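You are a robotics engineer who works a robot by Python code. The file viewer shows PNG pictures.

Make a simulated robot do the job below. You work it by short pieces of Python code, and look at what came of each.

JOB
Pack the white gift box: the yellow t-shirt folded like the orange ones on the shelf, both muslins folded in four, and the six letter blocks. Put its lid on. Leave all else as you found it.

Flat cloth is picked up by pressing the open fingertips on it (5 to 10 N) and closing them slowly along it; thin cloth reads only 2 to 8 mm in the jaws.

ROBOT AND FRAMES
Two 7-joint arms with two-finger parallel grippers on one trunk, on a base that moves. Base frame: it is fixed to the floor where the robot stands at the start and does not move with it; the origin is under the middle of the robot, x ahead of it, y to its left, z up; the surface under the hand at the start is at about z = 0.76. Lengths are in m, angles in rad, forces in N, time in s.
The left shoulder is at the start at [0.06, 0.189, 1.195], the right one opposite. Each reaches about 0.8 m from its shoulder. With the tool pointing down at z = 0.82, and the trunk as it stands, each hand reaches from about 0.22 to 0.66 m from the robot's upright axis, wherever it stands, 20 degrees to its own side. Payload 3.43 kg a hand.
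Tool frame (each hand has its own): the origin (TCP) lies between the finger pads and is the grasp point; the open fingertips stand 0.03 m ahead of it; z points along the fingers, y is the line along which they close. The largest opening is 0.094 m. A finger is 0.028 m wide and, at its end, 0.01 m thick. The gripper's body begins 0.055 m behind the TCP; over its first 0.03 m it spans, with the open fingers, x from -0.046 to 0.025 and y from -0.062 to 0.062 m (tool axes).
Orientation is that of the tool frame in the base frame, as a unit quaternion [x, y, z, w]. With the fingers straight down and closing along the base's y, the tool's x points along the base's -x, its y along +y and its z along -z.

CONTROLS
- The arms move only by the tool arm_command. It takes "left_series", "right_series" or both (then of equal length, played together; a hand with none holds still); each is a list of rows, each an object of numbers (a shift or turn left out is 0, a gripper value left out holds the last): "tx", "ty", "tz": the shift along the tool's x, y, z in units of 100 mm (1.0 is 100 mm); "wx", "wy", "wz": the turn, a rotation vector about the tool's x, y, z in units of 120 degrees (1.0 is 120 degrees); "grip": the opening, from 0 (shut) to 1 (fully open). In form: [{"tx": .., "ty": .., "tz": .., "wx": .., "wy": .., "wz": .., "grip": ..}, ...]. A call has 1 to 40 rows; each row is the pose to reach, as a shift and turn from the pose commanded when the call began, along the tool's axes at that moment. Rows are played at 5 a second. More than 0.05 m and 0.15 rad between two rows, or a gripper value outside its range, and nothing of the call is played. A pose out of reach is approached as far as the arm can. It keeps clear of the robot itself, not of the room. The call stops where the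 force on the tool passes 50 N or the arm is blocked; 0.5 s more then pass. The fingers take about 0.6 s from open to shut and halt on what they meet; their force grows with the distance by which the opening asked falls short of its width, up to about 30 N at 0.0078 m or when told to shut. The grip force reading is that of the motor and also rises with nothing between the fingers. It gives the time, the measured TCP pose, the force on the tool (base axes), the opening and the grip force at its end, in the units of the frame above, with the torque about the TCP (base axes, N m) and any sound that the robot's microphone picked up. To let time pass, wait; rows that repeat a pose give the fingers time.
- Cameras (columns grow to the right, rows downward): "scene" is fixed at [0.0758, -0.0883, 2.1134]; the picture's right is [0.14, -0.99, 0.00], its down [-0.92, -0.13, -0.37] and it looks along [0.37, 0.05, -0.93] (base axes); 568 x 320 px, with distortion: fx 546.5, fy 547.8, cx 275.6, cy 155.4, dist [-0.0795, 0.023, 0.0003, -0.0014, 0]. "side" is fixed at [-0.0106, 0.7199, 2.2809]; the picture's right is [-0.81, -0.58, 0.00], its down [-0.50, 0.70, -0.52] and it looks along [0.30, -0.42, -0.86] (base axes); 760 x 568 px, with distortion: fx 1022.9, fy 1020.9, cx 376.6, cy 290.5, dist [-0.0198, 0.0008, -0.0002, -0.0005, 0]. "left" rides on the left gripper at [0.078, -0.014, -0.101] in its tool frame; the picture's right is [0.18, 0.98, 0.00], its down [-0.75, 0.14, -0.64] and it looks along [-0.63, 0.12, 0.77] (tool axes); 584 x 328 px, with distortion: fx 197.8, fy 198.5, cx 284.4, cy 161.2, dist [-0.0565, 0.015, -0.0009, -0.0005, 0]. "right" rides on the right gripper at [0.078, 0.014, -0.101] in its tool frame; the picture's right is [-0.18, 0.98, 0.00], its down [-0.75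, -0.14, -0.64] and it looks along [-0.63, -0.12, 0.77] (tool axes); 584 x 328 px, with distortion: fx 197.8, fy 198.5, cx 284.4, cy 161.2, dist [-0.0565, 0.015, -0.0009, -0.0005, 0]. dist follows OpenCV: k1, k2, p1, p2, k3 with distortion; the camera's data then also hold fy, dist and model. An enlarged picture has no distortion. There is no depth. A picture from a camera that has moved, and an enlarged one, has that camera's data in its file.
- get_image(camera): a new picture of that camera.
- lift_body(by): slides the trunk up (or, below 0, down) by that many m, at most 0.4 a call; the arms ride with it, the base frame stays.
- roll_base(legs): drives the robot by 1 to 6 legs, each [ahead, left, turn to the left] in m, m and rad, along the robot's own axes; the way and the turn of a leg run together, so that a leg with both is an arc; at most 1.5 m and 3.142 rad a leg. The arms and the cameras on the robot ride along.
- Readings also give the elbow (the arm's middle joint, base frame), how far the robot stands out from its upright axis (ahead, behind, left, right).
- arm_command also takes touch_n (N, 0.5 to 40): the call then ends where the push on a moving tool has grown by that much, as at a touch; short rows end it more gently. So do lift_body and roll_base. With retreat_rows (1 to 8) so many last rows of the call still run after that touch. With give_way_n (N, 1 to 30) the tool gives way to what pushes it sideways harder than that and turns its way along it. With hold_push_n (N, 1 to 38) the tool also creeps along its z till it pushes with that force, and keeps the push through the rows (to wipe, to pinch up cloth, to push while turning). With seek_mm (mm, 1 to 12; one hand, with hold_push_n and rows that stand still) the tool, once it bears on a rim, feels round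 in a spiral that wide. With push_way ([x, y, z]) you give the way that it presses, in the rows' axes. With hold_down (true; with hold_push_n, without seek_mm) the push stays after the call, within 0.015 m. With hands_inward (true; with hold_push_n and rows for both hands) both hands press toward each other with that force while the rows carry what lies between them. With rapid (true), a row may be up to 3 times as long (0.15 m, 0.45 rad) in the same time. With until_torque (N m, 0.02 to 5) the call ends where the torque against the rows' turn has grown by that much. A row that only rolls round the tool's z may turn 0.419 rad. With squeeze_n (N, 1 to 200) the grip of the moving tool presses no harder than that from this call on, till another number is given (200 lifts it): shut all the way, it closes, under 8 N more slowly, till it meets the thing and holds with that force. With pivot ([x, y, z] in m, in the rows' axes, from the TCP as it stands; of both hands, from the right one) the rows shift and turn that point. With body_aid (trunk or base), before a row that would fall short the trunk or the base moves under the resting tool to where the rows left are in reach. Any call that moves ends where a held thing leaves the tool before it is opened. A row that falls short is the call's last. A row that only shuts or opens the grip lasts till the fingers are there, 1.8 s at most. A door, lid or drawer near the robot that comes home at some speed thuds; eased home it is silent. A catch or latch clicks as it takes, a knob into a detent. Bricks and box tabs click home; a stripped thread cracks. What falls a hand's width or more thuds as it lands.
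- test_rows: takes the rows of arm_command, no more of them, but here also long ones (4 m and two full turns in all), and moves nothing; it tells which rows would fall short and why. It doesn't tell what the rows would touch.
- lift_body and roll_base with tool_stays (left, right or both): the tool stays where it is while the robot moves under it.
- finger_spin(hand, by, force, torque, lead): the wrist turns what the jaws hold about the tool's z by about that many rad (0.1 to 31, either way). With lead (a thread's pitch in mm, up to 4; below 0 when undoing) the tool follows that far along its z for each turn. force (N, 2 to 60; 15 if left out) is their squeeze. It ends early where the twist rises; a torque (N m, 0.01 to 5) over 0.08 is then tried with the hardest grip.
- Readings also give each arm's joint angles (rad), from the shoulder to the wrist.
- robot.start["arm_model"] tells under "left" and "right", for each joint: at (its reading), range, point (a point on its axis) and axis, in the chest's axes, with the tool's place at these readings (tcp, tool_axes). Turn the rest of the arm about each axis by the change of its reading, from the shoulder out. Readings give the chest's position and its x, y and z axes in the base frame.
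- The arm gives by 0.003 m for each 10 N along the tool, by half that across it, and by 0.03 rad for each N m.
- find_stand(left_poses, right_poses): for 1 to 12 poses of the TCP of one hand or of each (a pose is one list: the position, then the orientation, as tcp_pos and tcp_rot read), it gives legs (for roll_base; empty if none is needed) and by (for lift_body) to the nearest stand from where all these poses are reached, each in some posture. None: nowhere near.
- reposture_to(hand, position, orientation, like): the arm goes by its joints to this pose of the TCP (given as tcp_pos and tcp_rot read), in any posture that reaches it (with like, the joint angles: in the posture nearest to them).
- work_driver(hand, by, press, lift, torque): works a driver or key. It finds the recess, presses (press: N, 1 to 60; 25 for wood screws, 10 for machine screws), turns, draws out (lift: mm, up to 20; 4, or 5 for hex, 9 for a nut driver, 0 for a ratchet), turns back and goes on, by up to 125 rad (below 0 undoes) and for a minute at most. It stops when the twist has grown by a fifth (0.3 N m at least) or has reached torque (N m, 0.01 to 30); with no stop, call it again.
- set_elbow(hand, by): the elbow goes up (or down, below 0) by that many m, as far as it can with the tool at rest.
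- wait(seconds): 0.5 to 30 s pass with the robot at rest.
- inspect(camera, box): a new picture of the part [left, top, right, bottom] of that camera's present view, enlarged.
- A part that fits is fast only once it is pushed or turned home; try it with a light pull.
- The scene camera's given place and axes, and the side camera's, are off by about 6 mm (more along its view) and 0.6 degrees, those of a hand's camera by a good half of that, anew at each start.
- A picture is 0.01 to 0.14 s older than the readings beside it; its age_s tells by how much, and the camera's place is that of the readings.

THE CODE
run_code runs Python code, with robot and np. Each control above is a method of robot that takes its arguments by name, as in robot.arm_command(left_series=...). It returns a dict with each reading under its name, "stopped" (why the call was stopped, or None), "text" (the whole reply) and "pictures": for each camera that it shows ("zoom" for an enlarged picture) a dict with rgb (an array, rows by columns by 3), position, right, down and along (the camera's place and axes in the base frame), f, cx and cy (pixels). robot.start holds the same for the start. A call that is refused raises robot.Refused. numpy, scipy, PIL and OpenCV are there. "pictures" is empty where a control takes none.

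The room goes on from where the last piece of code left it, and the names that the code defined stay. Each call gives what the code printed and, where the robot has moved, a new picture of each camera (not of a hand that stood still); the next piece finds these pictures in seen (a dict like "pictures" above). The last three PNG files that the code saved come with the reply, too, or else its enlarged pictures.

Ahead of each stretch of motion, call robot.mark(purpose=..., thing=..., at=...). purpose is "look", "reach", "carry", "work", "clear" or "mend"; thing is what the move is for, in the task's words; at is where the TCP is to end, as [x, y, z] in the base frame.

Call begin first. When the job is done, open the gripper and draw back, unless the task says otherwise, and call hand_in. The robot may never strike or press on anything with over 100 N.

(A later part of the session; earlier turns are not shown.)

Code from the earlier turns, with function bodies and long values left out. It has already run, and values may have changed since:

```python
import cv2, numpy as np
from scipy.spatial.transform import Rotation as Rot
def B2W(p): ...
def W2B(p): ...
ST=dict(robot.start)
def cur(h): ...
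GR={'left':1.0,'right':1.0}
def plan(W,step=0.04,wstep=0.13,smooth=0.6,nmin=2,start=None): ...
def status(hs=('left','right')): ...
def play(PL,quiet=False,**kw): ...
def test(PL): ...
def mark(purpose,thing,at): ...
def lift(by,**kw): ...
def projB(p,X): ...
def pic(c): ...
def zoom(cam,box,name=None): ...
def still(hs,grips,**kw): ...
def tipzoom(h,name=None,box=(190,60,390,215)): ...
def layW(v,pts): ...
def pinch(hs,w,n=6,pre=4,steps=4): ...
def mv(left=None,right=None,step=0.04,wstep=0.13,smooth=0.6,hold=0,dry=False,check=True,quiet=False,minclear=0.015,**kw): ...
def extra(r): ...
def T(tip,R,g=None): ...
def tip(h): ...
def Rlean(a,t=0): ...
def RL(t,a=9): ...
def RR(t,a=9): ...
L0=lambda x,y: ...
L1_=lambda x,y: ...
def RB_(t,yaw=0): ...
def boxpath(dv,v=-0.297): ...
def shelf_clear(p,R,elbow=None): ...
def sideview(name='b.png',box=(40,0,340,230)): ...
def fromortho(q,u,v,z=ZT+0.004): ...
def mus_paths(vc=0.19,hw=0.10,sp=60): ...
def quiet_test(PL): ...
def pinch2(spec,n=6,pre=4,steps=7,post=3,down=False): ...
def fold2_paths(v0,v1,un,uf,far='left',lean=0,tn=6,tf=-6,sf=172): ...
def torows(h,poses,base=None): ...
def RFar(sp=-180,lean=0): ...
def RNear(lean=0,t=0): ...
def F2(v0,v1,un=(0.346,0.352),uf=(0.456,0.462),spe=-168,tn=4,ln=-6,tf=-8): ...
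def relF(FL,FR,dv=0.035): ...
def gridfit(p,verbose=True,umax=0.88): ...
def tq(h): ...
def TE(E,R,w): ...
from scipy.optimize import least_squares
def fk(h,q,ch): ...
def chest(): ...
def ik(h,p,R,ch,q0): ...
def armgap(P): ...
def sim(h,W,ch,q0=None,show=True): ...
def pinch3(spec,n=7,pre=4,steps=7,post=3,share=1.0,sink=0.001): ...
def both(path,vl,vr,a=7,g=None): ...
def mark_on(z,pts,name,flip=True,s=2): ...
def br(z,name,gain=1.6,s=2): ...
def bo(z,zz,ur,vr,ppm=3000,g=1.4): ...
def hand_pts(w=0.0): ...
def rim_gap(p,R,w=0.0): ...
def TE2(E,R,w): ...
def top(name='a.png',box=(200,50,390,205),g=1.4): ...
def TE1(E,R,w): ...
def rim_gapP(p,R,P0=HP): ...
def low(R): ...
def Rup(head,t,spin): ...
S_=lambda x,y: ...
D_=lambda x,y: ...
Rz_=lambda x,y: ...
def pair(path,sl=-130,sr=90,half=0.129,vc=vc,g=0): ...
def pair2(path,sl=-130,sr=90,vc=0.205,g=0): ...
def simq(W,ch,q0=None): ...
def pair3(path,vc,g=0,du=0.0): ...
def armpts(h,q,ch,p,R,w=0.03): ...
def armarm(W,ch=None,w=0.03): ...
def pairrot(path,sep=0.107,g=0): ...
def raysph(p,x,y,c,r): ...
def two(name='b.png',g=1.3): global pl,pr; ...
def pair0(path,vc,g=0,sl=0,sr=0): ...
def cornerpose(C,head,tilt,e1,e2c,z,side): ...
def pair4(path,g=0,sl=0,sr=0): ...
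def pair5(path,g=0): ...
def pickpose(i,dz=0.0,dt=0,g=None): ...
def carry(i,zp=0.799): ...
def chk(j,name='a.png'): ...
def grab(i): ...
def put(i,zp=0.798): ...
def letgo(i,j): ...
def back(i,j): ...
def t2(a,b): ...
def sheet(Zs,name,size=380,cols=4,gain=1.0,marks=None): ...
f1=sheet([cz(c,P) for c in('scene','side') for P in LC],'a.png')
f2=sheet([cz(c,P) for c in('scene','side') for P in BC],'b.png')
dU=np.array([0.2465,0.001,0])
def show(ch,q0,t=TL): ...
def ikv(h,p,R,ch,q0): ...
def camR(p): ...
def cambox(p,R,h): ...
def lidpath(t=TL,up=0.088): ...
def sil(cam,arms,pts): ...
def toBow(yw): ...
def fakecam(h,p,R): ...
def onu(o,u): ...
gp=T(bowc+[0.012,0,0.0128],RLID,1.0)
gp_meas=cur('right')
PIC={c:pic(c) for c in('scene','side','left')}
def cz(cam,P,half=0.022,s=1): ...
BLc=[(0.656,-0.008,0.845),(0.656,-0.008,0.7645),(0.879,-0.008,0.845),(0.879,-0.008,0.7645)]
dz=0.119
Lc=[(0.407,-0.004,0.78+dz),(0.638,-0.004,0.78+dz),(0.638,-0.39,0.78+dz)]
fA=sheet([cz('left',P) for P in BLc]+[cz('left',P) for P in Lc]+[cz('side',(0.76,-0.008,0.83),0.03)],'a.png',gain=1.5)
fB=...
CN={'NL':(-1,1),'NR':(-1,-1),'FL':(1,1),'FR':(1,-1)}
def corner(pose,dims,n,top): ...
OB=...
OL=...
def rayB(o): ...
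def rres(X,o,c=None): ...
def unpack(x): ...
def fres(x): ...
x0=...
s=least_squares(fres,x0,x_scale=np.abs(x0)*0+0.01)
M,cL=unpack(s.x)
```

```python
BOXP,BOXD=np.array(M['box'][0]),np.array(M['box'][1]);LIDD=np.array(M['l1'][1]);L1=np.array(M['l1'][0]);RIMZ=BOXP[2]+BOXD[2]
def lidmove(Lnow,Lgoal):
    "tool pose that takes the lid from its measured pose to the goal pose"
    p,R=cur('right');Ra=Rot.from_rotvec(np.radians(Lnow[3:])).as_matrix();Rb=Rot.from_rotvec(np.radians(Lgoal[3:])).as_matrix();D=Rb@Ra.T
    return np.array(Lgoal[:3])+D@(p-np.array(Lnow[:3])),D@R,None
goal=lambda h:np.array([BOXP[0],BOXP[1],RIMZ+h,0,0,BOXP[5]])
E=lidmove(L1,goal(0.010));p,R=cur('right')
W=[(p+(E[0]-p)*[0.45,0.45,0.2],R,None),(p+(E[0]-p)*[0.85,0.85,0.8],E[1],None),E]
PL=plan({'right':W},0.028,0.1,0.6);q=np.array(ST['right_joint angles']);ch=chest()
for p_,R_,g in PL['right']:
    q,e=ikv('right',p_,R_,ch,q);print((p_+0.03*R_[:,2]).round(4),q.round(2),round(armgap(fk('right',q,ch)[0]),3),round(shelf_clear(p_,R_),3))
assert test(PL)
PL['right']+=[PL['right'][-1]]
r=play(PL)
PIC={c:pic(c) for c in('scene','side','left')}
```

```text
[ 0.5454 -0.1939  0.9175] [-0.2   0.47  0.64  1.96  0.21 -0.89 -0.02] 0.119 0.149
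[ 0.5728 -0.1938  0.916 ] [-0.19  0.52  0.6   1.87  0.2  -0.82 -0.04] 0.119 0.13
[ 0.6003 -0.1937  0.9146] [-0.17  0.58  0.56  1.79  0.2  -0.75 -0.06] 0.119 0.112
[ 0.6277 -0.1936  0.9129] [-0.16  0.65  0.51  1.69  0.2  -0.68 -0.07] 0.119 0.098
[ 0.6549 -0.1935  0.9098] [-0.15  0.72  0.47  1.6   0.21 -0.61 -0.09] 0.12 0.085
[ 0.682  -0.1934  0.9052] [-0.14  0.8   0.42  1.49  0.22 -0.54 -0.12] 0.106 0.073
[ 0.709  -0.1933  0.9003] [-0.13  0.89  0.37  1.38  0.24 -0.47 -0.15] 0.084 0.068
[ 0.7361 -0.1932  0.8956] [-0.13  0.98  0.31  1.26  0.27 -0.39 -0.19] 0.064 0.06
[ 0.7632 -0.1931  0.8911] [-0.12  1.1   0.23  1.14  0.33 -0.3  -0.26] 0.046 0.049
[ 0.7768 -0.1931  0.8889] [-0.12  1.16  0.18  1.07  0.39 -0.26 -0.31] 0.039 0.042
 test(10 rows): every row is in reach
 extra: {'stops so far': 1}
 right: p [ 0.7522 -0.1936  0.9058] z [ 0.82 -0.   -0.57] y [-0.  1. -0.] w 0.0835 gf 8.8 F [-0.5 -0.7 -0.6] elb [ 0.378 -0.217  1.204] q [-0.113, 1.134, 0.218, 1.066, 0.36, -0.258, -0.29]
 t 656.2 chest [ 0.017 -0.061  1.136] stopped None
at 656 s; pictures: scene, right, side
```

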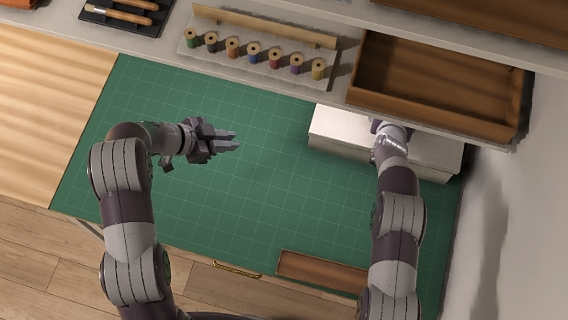

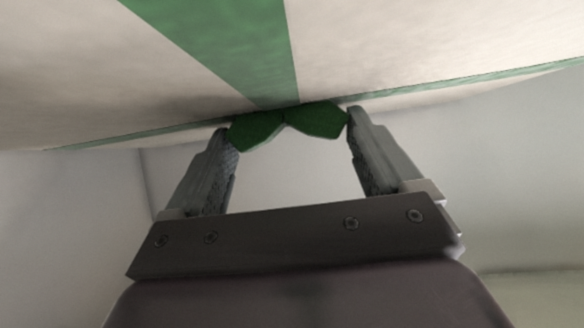

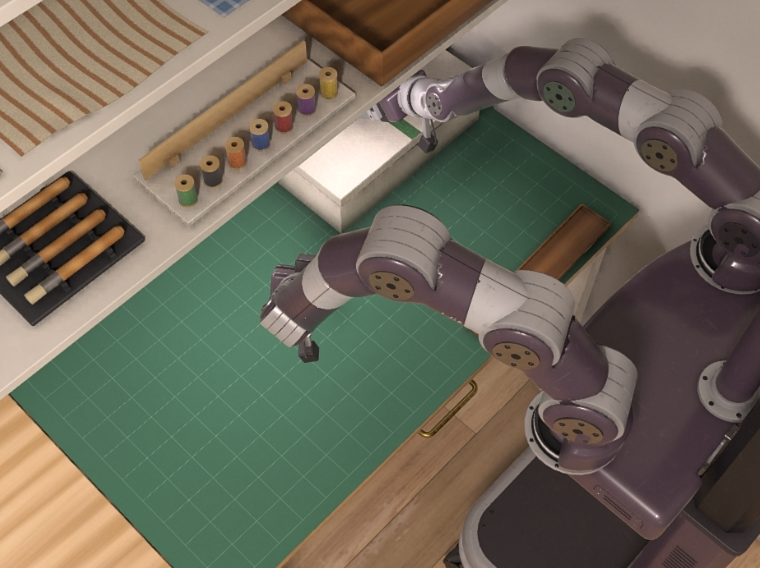

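```python
def lidsheet(h,name='a.png',half=0.024):
    g=goal(h);c=lambda n:corner(g,LIDD,n,0.3)
    Zs=[cz('scene',c('NL'),half),cz('scene',c('NR'),half),cz('side',c('NL'),half),cz('left',c('NL'),half),cz('left',c('FL'),half),cz('left',c('NR'),half*1.3)]
    return sheet(Zs,name,size=500,cols=3,gain=1.15)
fC=lidsheet(0.010)
zl=zoom('left',[165,30,365,150]);br(zl,'b.png',1.3)
```

```text
at 656 s; pictures: a.png, b.png
```

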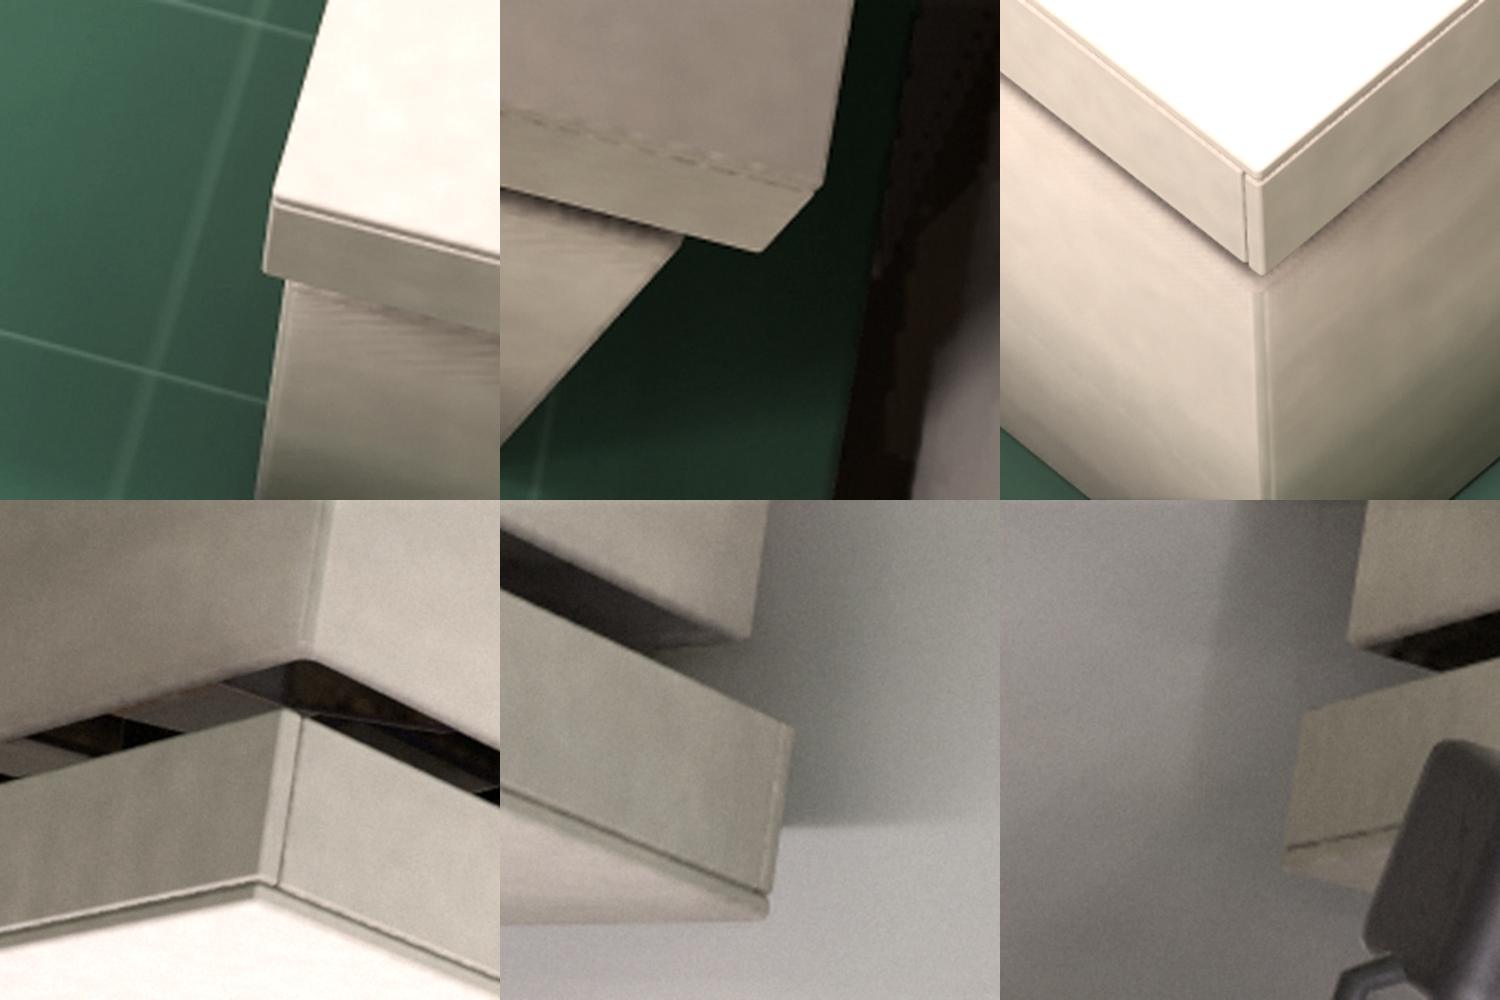

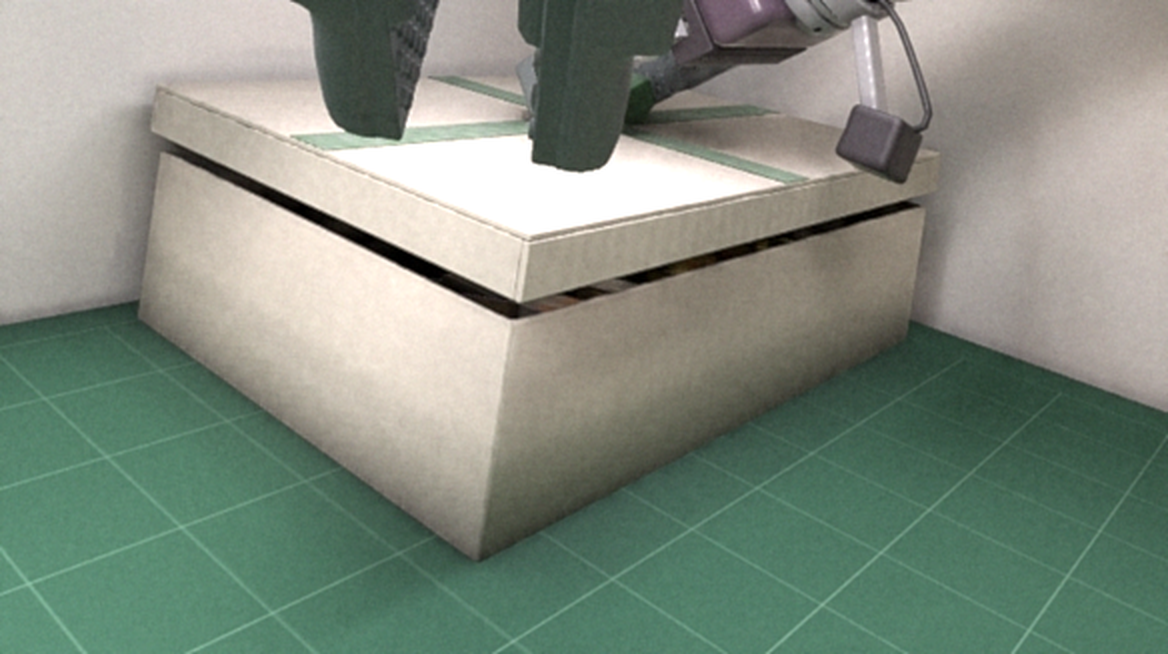

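```python
def fitlid(f,obs,x0):
    "obs: (corner, box-top px or None, lid-bottom px, lid-top px)"
    items=[]
    for n,b,lb,lt in obs:
        off=np.zeros(3) if b is None else rres(corner(BOXP,BOXD,n,1),f(*b))
        if lb: items.append((n,0,f(*lb),off))
        if lt: items.append((n,1,f(*lt),off))
    s=least_squares(lambda x:np.concatenate([rres(corner(x,LIDD,n,t),o)-off for n,t,o,off in items]),x0,x_scale=[.001]*3+[.3]*3)
    print('res',np.linalg.norm(s.fun.reshape(-1,3),axis=1).round(1),'off',[np.linalg.norm(i[3]).round(1) for i in items[::2]])
    x=s.x;print('lid',x.round(4))
    for n in CN: print(n,((corner(x,LIDD,n,0)-corner(goal(0),LIDD,n,0))*1000).round(1))
    return x
obs=[('NL',(286,284),(262,272),(274,198)),('NR',(683,243),(761,252),(823,184)),('NL',(1260,289),(1263,276),(1257,172)),
     ('NL',(304,648),(287,707),(257,895)),('FL',(750,639),(795,728),(768,918)),('NR',(1348,642),(1303,712),(1283,868))]
L2=fitlid(fC,obs,goal(0.01))
```

```text
res [0.4 0.5 0.6 0.6 0.3 0.1 0.2 0.5 0.2 0.2 0.3 0.5] off [np.float64(0.6), np.float64(1.1), np.float64(0.4), np.float64(3.6), np.float64(5.7), np.float64(3.5)]
lid [ 0.7691 -0.1978  0.8512 -0.1676 -0.1482  0.1656]
NL [ 1.2 -2.1  8.5]
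NR [ 2.3 -2.1  9.7]
FL [ 1.2 -1.4  9.1]
FR [ 2.3 -1.4 10.3]
at 656 s; pictures: none, as the robot has not moved
```

```python
E=lidmove(L2,goal(0.003));print(E[0]-cur('right')[0])
r=mv(right=[E],step=0.01,hold=1)
print((cur('right')[0]-E[0]).round(4),np.degrees(Rot.from_matrix(cur('right')[1]@E[1].T).as_rotvec()).round(2))
PIC={c:pic(c) for c in('scene','side','left')}
fD=lidsheet(0.010)
```

```text
[-0.00158612  0.00162106 -0.00634907]
 shelf gap {'right': 0.044}
 test(3 rows): every row is in reach
 extra: {'stops so far': 1}
 right: p [ 0.7506 -0.1916  0.9   ] z [ 0.82 -0.01 -0.57] y [ 0.  1. -0.] w 0.0835 gf 9.0 F [-0.4 -0.7 -0.6] elb [ 0.379 -0.214  1.201] q [-0.12, 1.145, 0.215, 1.07, 0.394, -0.271, -0.314]
 t 656.8 chest [ 0.017 -0.061  1.136] stopped None
[-0.      0.0004  0.0005] [-0.12 -0.04 -0.2 ]
at 657 s; pictures: scene, right, side, a.png
```

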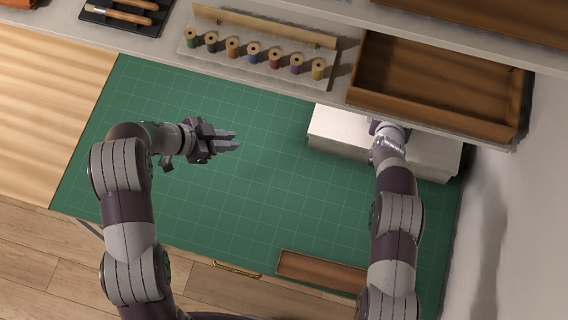

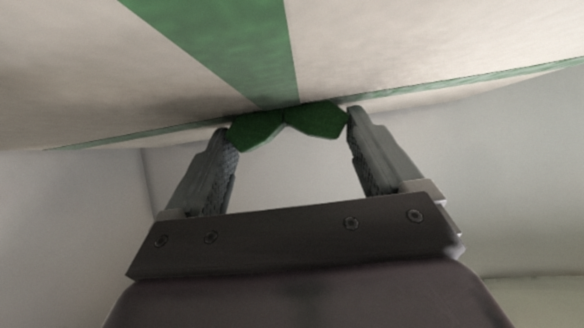

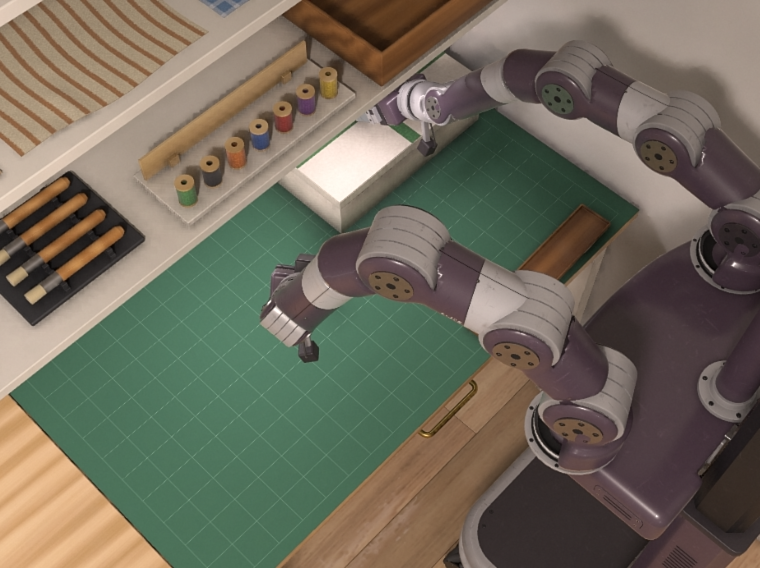

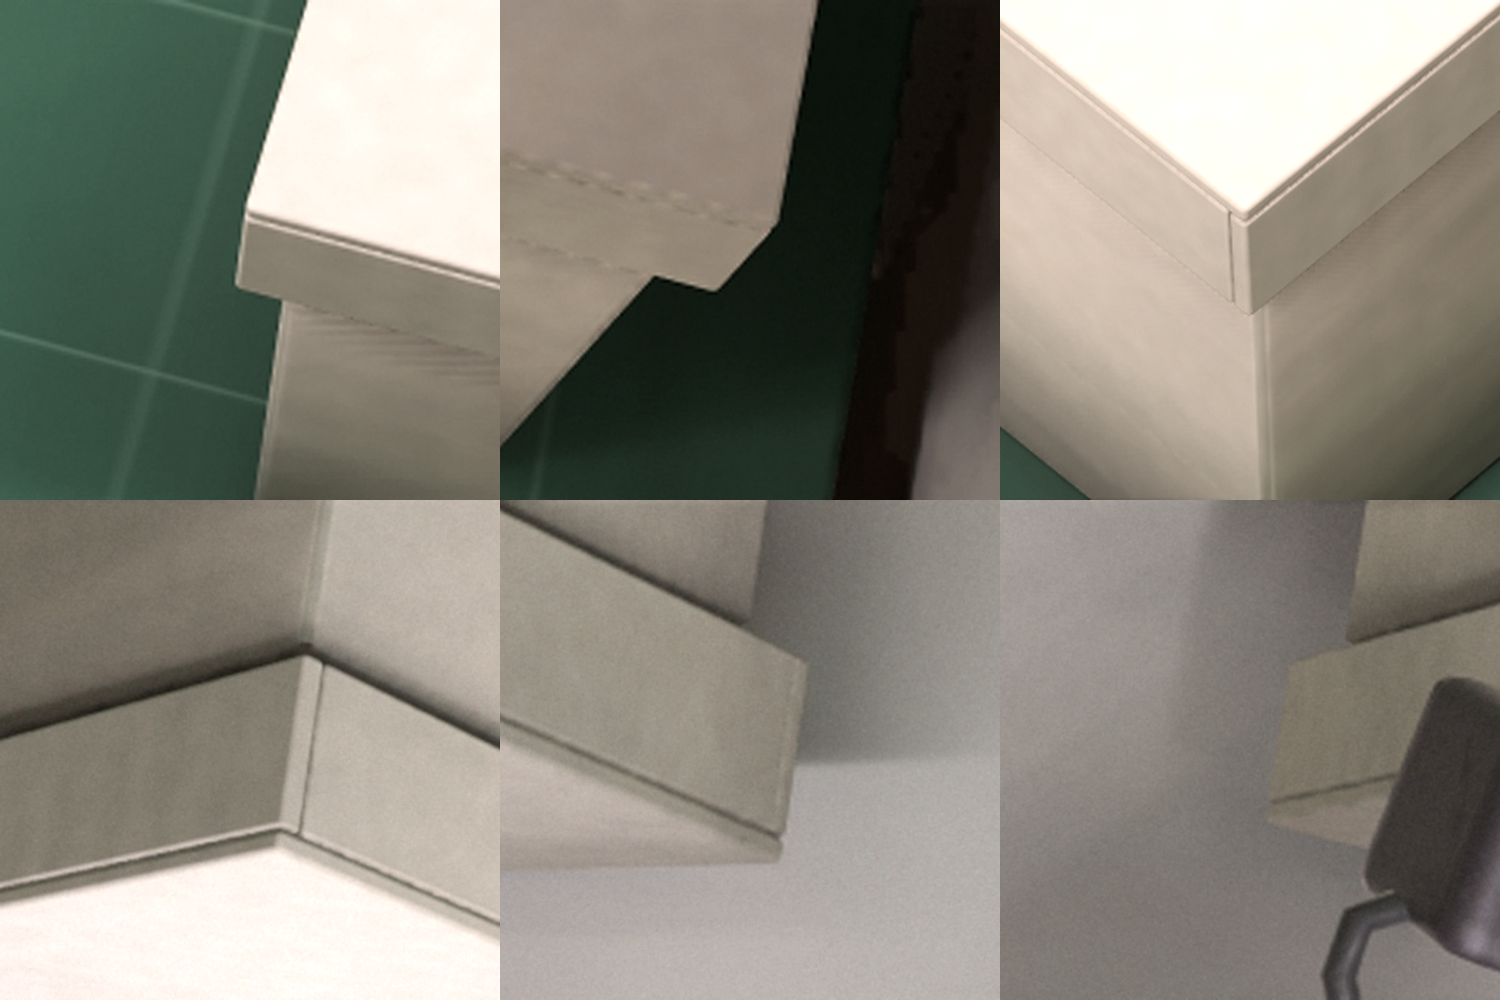

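```python
obs=[('NL',(286,284),(236,287),(247,209)),('NR',(683,243),(716,292),(779,221)),('NL',(1260,289),(1251,316),(1244,213)),
     ('NL',(304,648),(305,654),(278,843)),('FL',(750,639),(807,663),(779,860)),('NR',(1348,642),(1288,665),(1268,820))]
L3=fitlid(fD,obs,goal(0.003))
```

```text
res [0.5 0.3 0.7 0.5 0.3 0.1 0.3 0.6 0.2 0.4 0.5 0.3] off [np.float64(0.6), np.float64(1.1), np.float64(0.4), np.float64(3.7), np.float64(6.8), np.float64(3.6)]
lid [ 0.767  -0.1962  0.8446 -0.1717  0.3916 -0.3638]
NL [0.9 0.6 3. ]
NR [-1.6  0.6  4.2]
FL [ 0.9 -0.9  1.4]
FR [-1.6 -0.8  2.6]
at 657 s; pictures: none, as the robot has not moved
```

```python
Lest=L3.copy();Lest[5]=-0.28;Lest[4]=0.25;Lest[3]=-0.12
hs=[0.003,0.002,0.0005,-0.001,-0.003,-0.005,-0.008,-0.011,-0.014,-0.016,-0.018,-0.020,-0.022]
PL={'right':[lidmove(Lest,goal(h))[:2]+(GR['right'],) for h in hs]}
mark('carry','the lid',PL['right'][-2][0])
p0=cur('right')[0]
r=play(PL,touch_n=3)
print('moved',(cur('right')[0]-p0).round(4),W2B(ST['right_torque']).round(2));print(r['text'][:600])
PIC={c:pic(c) for c in('scene','side','left')}
fE=lidsheet(-0.008)
zl=zoom('left',[165,30,365,150]);br(zl,'b.png',1.3)
```

```text
extra: {'stops so far': 1, 'stopped in row 13 (right hand)': "the force on the tool changed by as much as was asked; the commanded pose now lies on the row's line, as far along as the tool got"}
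STOPPED stopped in row 13 (right hand): the force on the tool changed by as much as was asked; the commanded pose now lies on the row's line, as far along as the tool got
 right: p [ 0.7508 -0.1915  0.8769] z [ 0.82 -0.   -0.57] y [-0.  1. -0.] w 0.0835 gf 9.1 F [-0.9 -0.6  0.3] elb [ 0.382 -0.215  1.181] q [-0.119, 1.204, 0.227, 1.014, 0.344, -0.286, -0.265]
 t 660.3 chest [ 0.017 -0.061  1.136] stopped stopped in row 13 (right hand): the force on the tool changed by as much as was asked; the commanded pose now lies on the row's line, as far along as the tool got
moved [ 0.0002  0.0001 -0.0231] [ 0.13 -0.03  0.11]
time: 660.3
left_tcp_pos: [0.5501, 0.0928, 0.9688]
left_tcp_rot: [0.467, 0.779, -0.215, 0.36]
left_ft_force: [0.3, 0.2, 0.5]
left_torque: [0.02, 0.07, -0.02]
left_gripper_width: 0.0158
left_grasp_force: 0.1
left_joint angles: [0.435, 0.639, 0.314, 1.712, 1.36, 0.869, -2.517]
left_elbow: [0.3251, 0.1852, 1.3279]
right_tcp_pos: [0.7168, -0.2941, 0.8769]
right_tcp_rot: [0.061, 0.884, -0.033, 0.463]
right_ft_force: [-1.0, -0.5, 0.3]
right_torque: [0.12, -0.05, 0.11]
right_gripper_width: 0.0835
right_grasp_force: 9.1
right_joint angles: [-0.119, 1.204, 0.227, 1.014, 0.344, -0.286, -0.265]
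right_elb
at 661 s; pictures: scene, right, side, a.png, b.png
```

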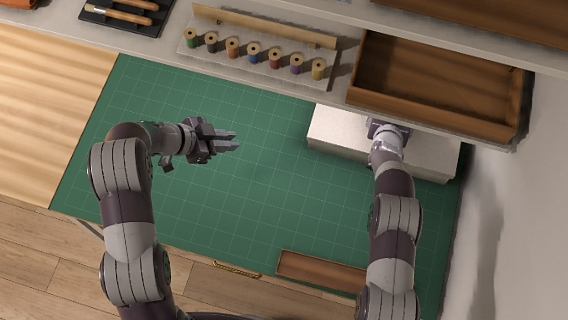

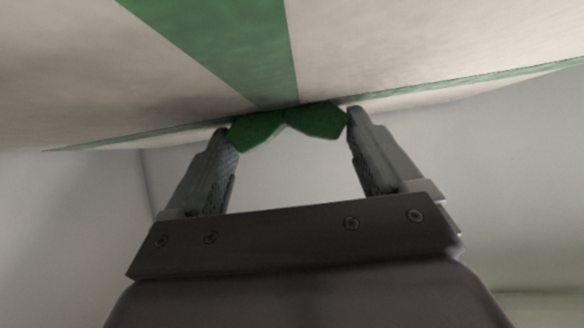

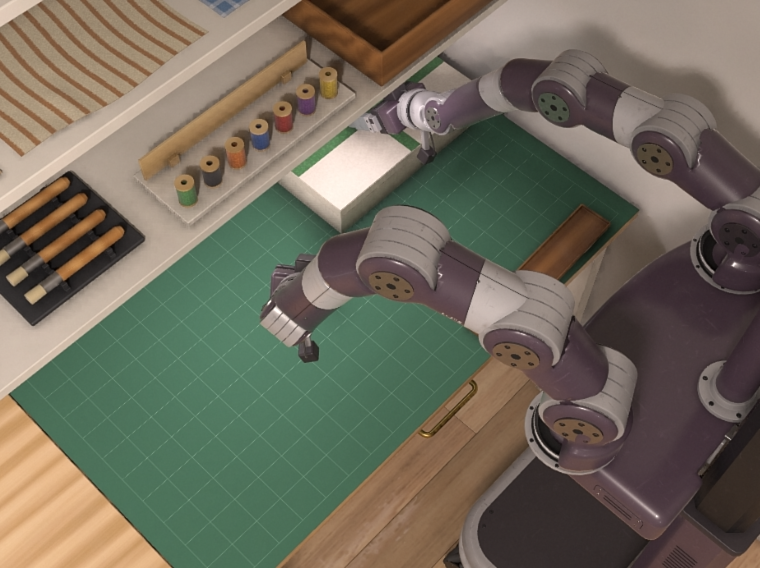

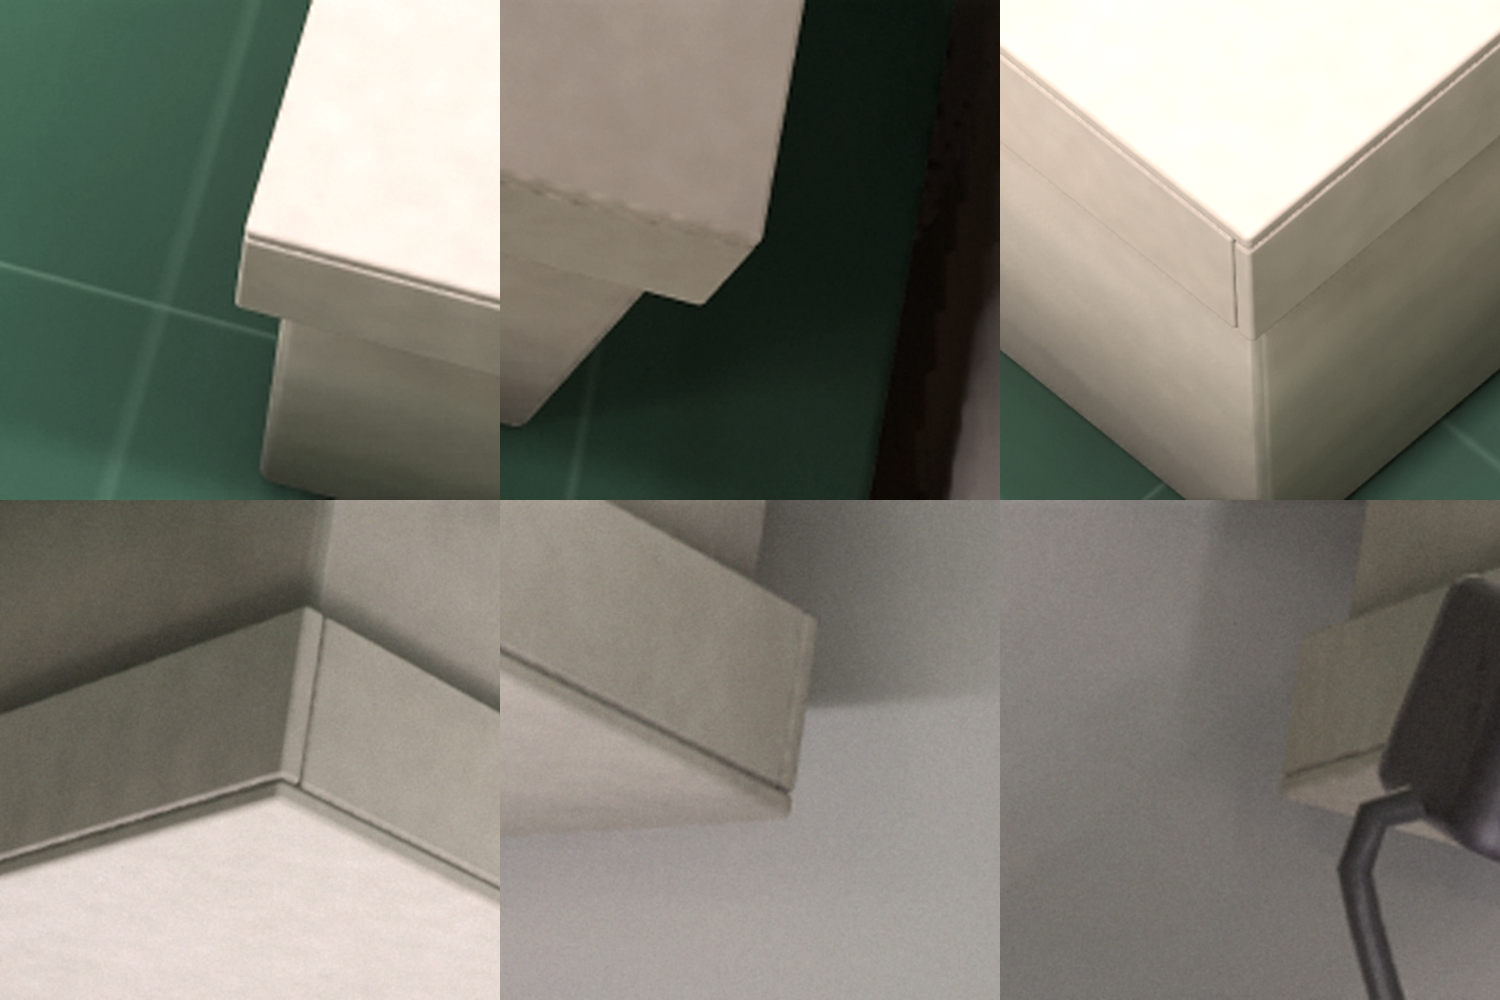

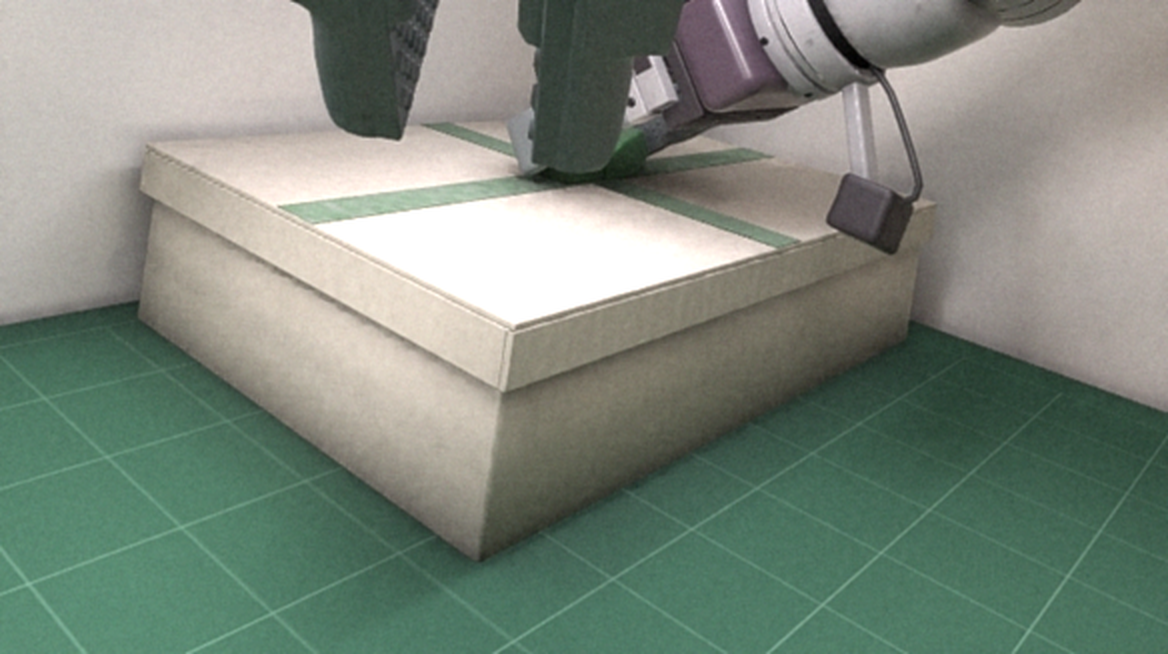

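```python
BOFF=[rres(corner(BOXP,BOXD,n,1),fD(*b)) for n,b,lb,lt in obs]
def fitlid2(f,o2,x0):
    items=[]
    for (n,lb,lt),off in zip(o2,BOFF):
        if lb: items.append((n,0,f(*lb),off))
        if lt: items.append((n,1,f(*lt),off))
    s=least_squares(lambda x:np.concatenate([rres(corner(x,LIDD,n,t),o)-off for n,t,o,off in items]),x0,x_scale=[.001]*3+[.3]*3)
    print('res',np.linalg.norm(s.fun.reshape(-1,3),axis=1).round(1));x=s.x;print('lid',x.round(4))
    for n in CN: print(n,((corner(x,LIDD,n,0)-corner(goal(0),LIDD,n,0))*1000).round(1))
    return x
o2=[('NL',(235,304),(246,230)),('NR',(705,305),(763,238)),('NL',(1254,342),(1250,241)),('NL',(306,606),(279,794)),('FL',(819,620),(790,815)),('NR',(1302,639),(1282,795))]
L4=fitlid2(fE,o2,goal(-0.02))
print('box NL',rres(corner(BOXP,BOXD,'NL',0),fE(260,477)).round(1),'NR',rres(corner(BOXP,BOXD,'NR',0),fE(521,428)).round(1))
```

```text
res [0.6 0.3 0.5 0.6 0.2 0.4 0.2 0.5 0.4 0.3 0.4 0.5]
lid [ 0.7674 -0.1957  0.8218 -0.1141  0.241  -0.0409]
NL [  0.2   0.4 -19.9]
NR [ -0.1   0.4 -19.1]
FL [  0.2   0.3 -20.9]
FR [ -0.1   0.3 -20.1]
box NL [-0.2 -0.2 -0.1] NR [-0.2  0.2 -0.1]
at 661 s; pictures: none, as the robot has not moved
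```

```python
p0,R=cur('right')
PL={'right':[(p0-[0,0,0.001*k],R,GR['right']) for k in range(1,8)]}
mark('work','the lid (press home)',p0-[0,0,0.002])
r=play(PL,touch_n=9)
print('moved',(cur('right')[0]-p0).round(4));print(r['text'][-500:])
PIC={c:pic(c) for c in('scene','side','left')}
fF=lidsheet(-0.008)
```

```text
extra: {'stops so far': 1, 'stopped in row 5 (right hand)': "the force on the tool changed by as much as was asked; the commanded pose now lies on the row's line, as far along as the tool got"}
STOPPED stopped in row 5 (right hand): the force on the tool changed by as much as was asked; the commanded pose now lies on the row's line, as far along as the tool got
 right: p [ 0.7506 -0.191   0.8757] z [ 0.82  0.   -0.57] y [-0.  1.  0.] w 0.0835 gf 9.9 F [-0.6 -0.7  0.2] elb [ 0.382 -0.215  1.18 ] q [-0.119, 1.206, 0.23, 1.011, 0.335, -0.288, -0.255]
 t 662.2 chest [ 0.017 -0.061  1.136] stopped stopped in row 5 (right hand): the force on the tool changed by as much as was asked; the commanded pose now lies on the row's line, as far along as the tool got
moved [-0.0002  0.0005 -0.0012]
t joints allow a turn about the tool's z of: [5.236, -2.793]
trunk travel left (down, up): [-0.709, 0.281]
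robot x, y, heading: [0.0031, -0.0664, -0.147]
stands out: [0.77, 0.25, 0.41, 0.26]
chest position: [0.008, -0.0627, 1.1359]
chest axes: [[0.9898, -0.1425, -0.0024], [0.1425, 0.9898, -0.0007], [0.0025, 0.0003, 1.0]]
stops so far: 1
stopped in row 5 (right hand): the force on the tool changed by as much as was asked; the commanded pose now lies on the row's line, as far along as the tool got
at 663 s; pictures: scene, side, a.png
```

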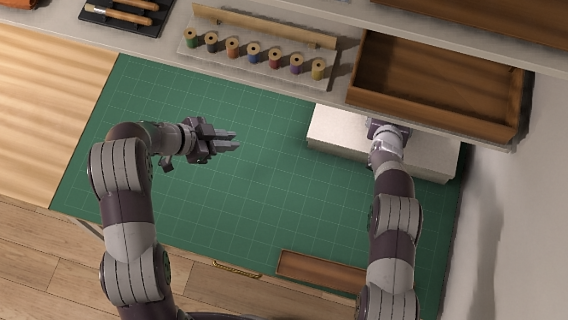

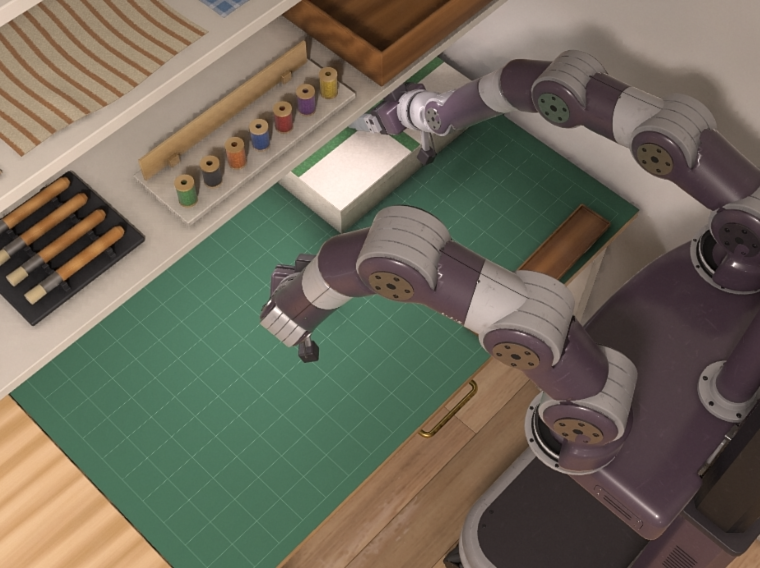

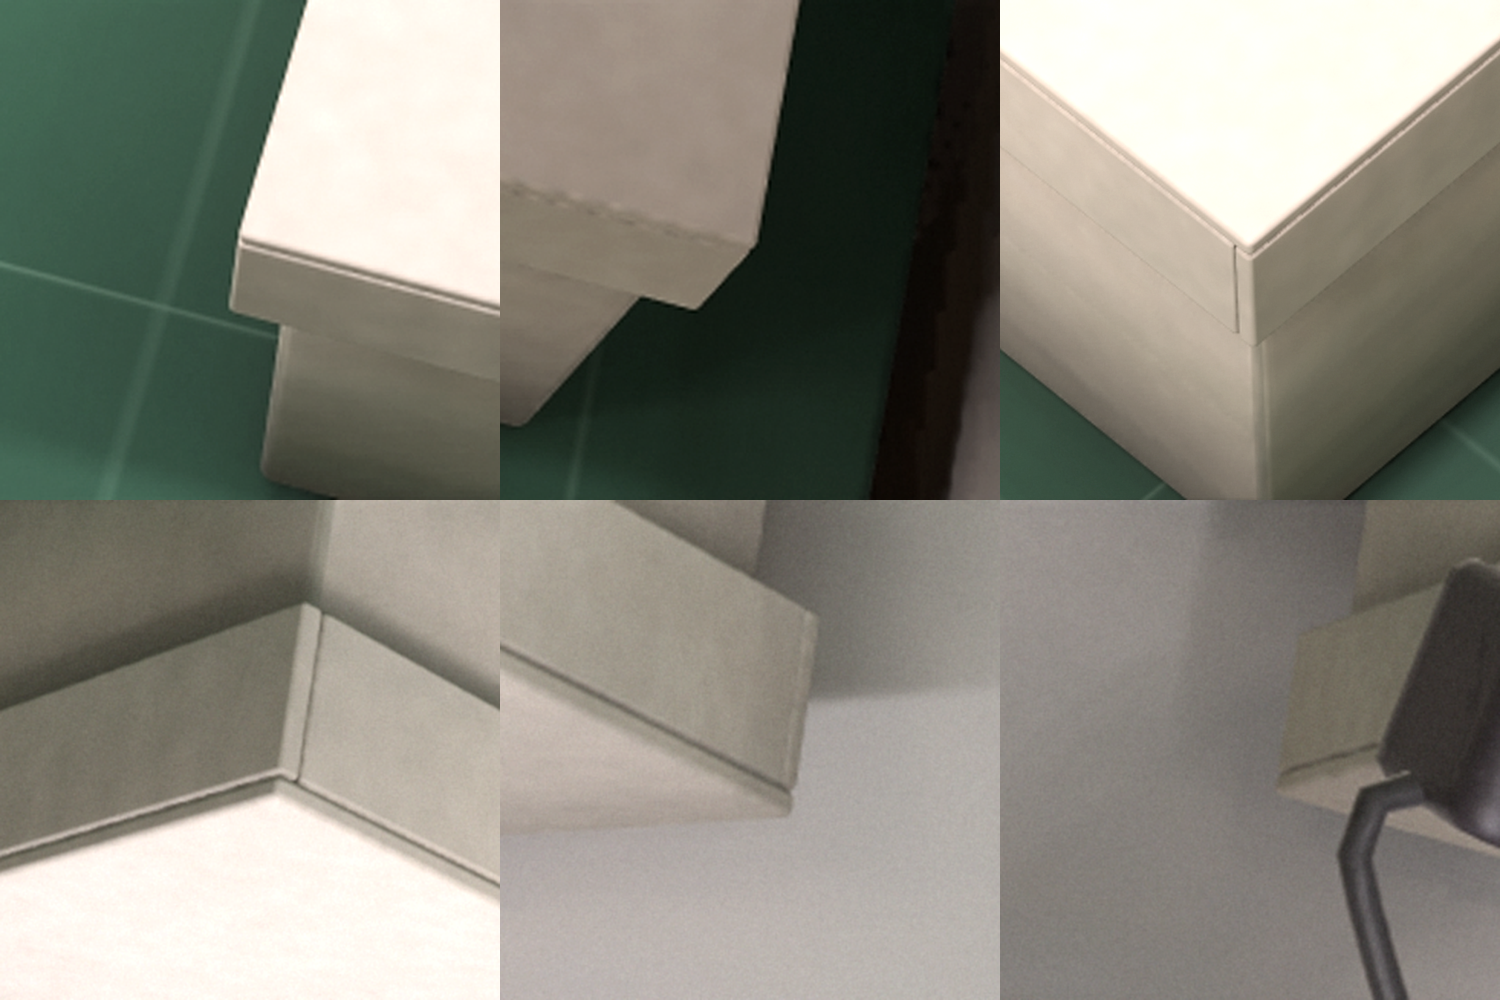

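```python
p0,R=cur('right')
Wb=[(p0+[-0.02,0,0.016],R,1.0),(p0+[-0.09,0,0.04],R,1.0),(p0+[-0.21,0,0.065],R,1.0)]
mark('clear','the lid',Wb[-1][0])
r=still(['right'],[1.0]*2,squeeze_n=200)
assert ST['right_gripper_width']>0.092
r=mv(right=Wb,step=0.035,smooth=0.4)
PIC={c:pic(c) for c in('scene','side','left')}
fG=lidsheet(-0.008)
zl=zoom('left',[165,30,365,150]);br(zl,'b.png',1.3)
```

```text
extra: {'left_mean force': [0.27, 0.1, 0.5], 'right_mean force': [-0.63, -0.4, 0.38], 'stops so far': 1}
 right: p [ 0.7509 -0.1916  0.8754] z [ 0.82  0.   -0.57] y [-0.  1.  0.] w 0.0936 gf 0.1 F [-0.4 -0.5  0.4] elb [ 0.382 -0.215  1.18 ] q [-0.119, 1.208, 0.229, 1.011, 0.337, -0.284, -0.258]
 t 663.4 chest [ 0.017 -0.061  1.136] stopped None
 shelf gap {'right': 0.067}
 test(8 rows): every row is in reach
 extra: {'stops so far': 1}
 right: p [ 0.54   -0.1905  0.9403] z [ 0.82  0.   -0.57] y [-0.  1. -0.] w 0.0936 gf 0.0 F [-0.3 -0.7  0.4] elb [ 0.296 -0.207  1.32 ] q [-0.201, 0.449, 0.656, 1.88, 0.22, -0.813, -0.038]
 t 665.3 chest [ 0.016 -0.061  1.136] stopped None
at 665 s; pictures: scene, right, side, a.png, b.png
```

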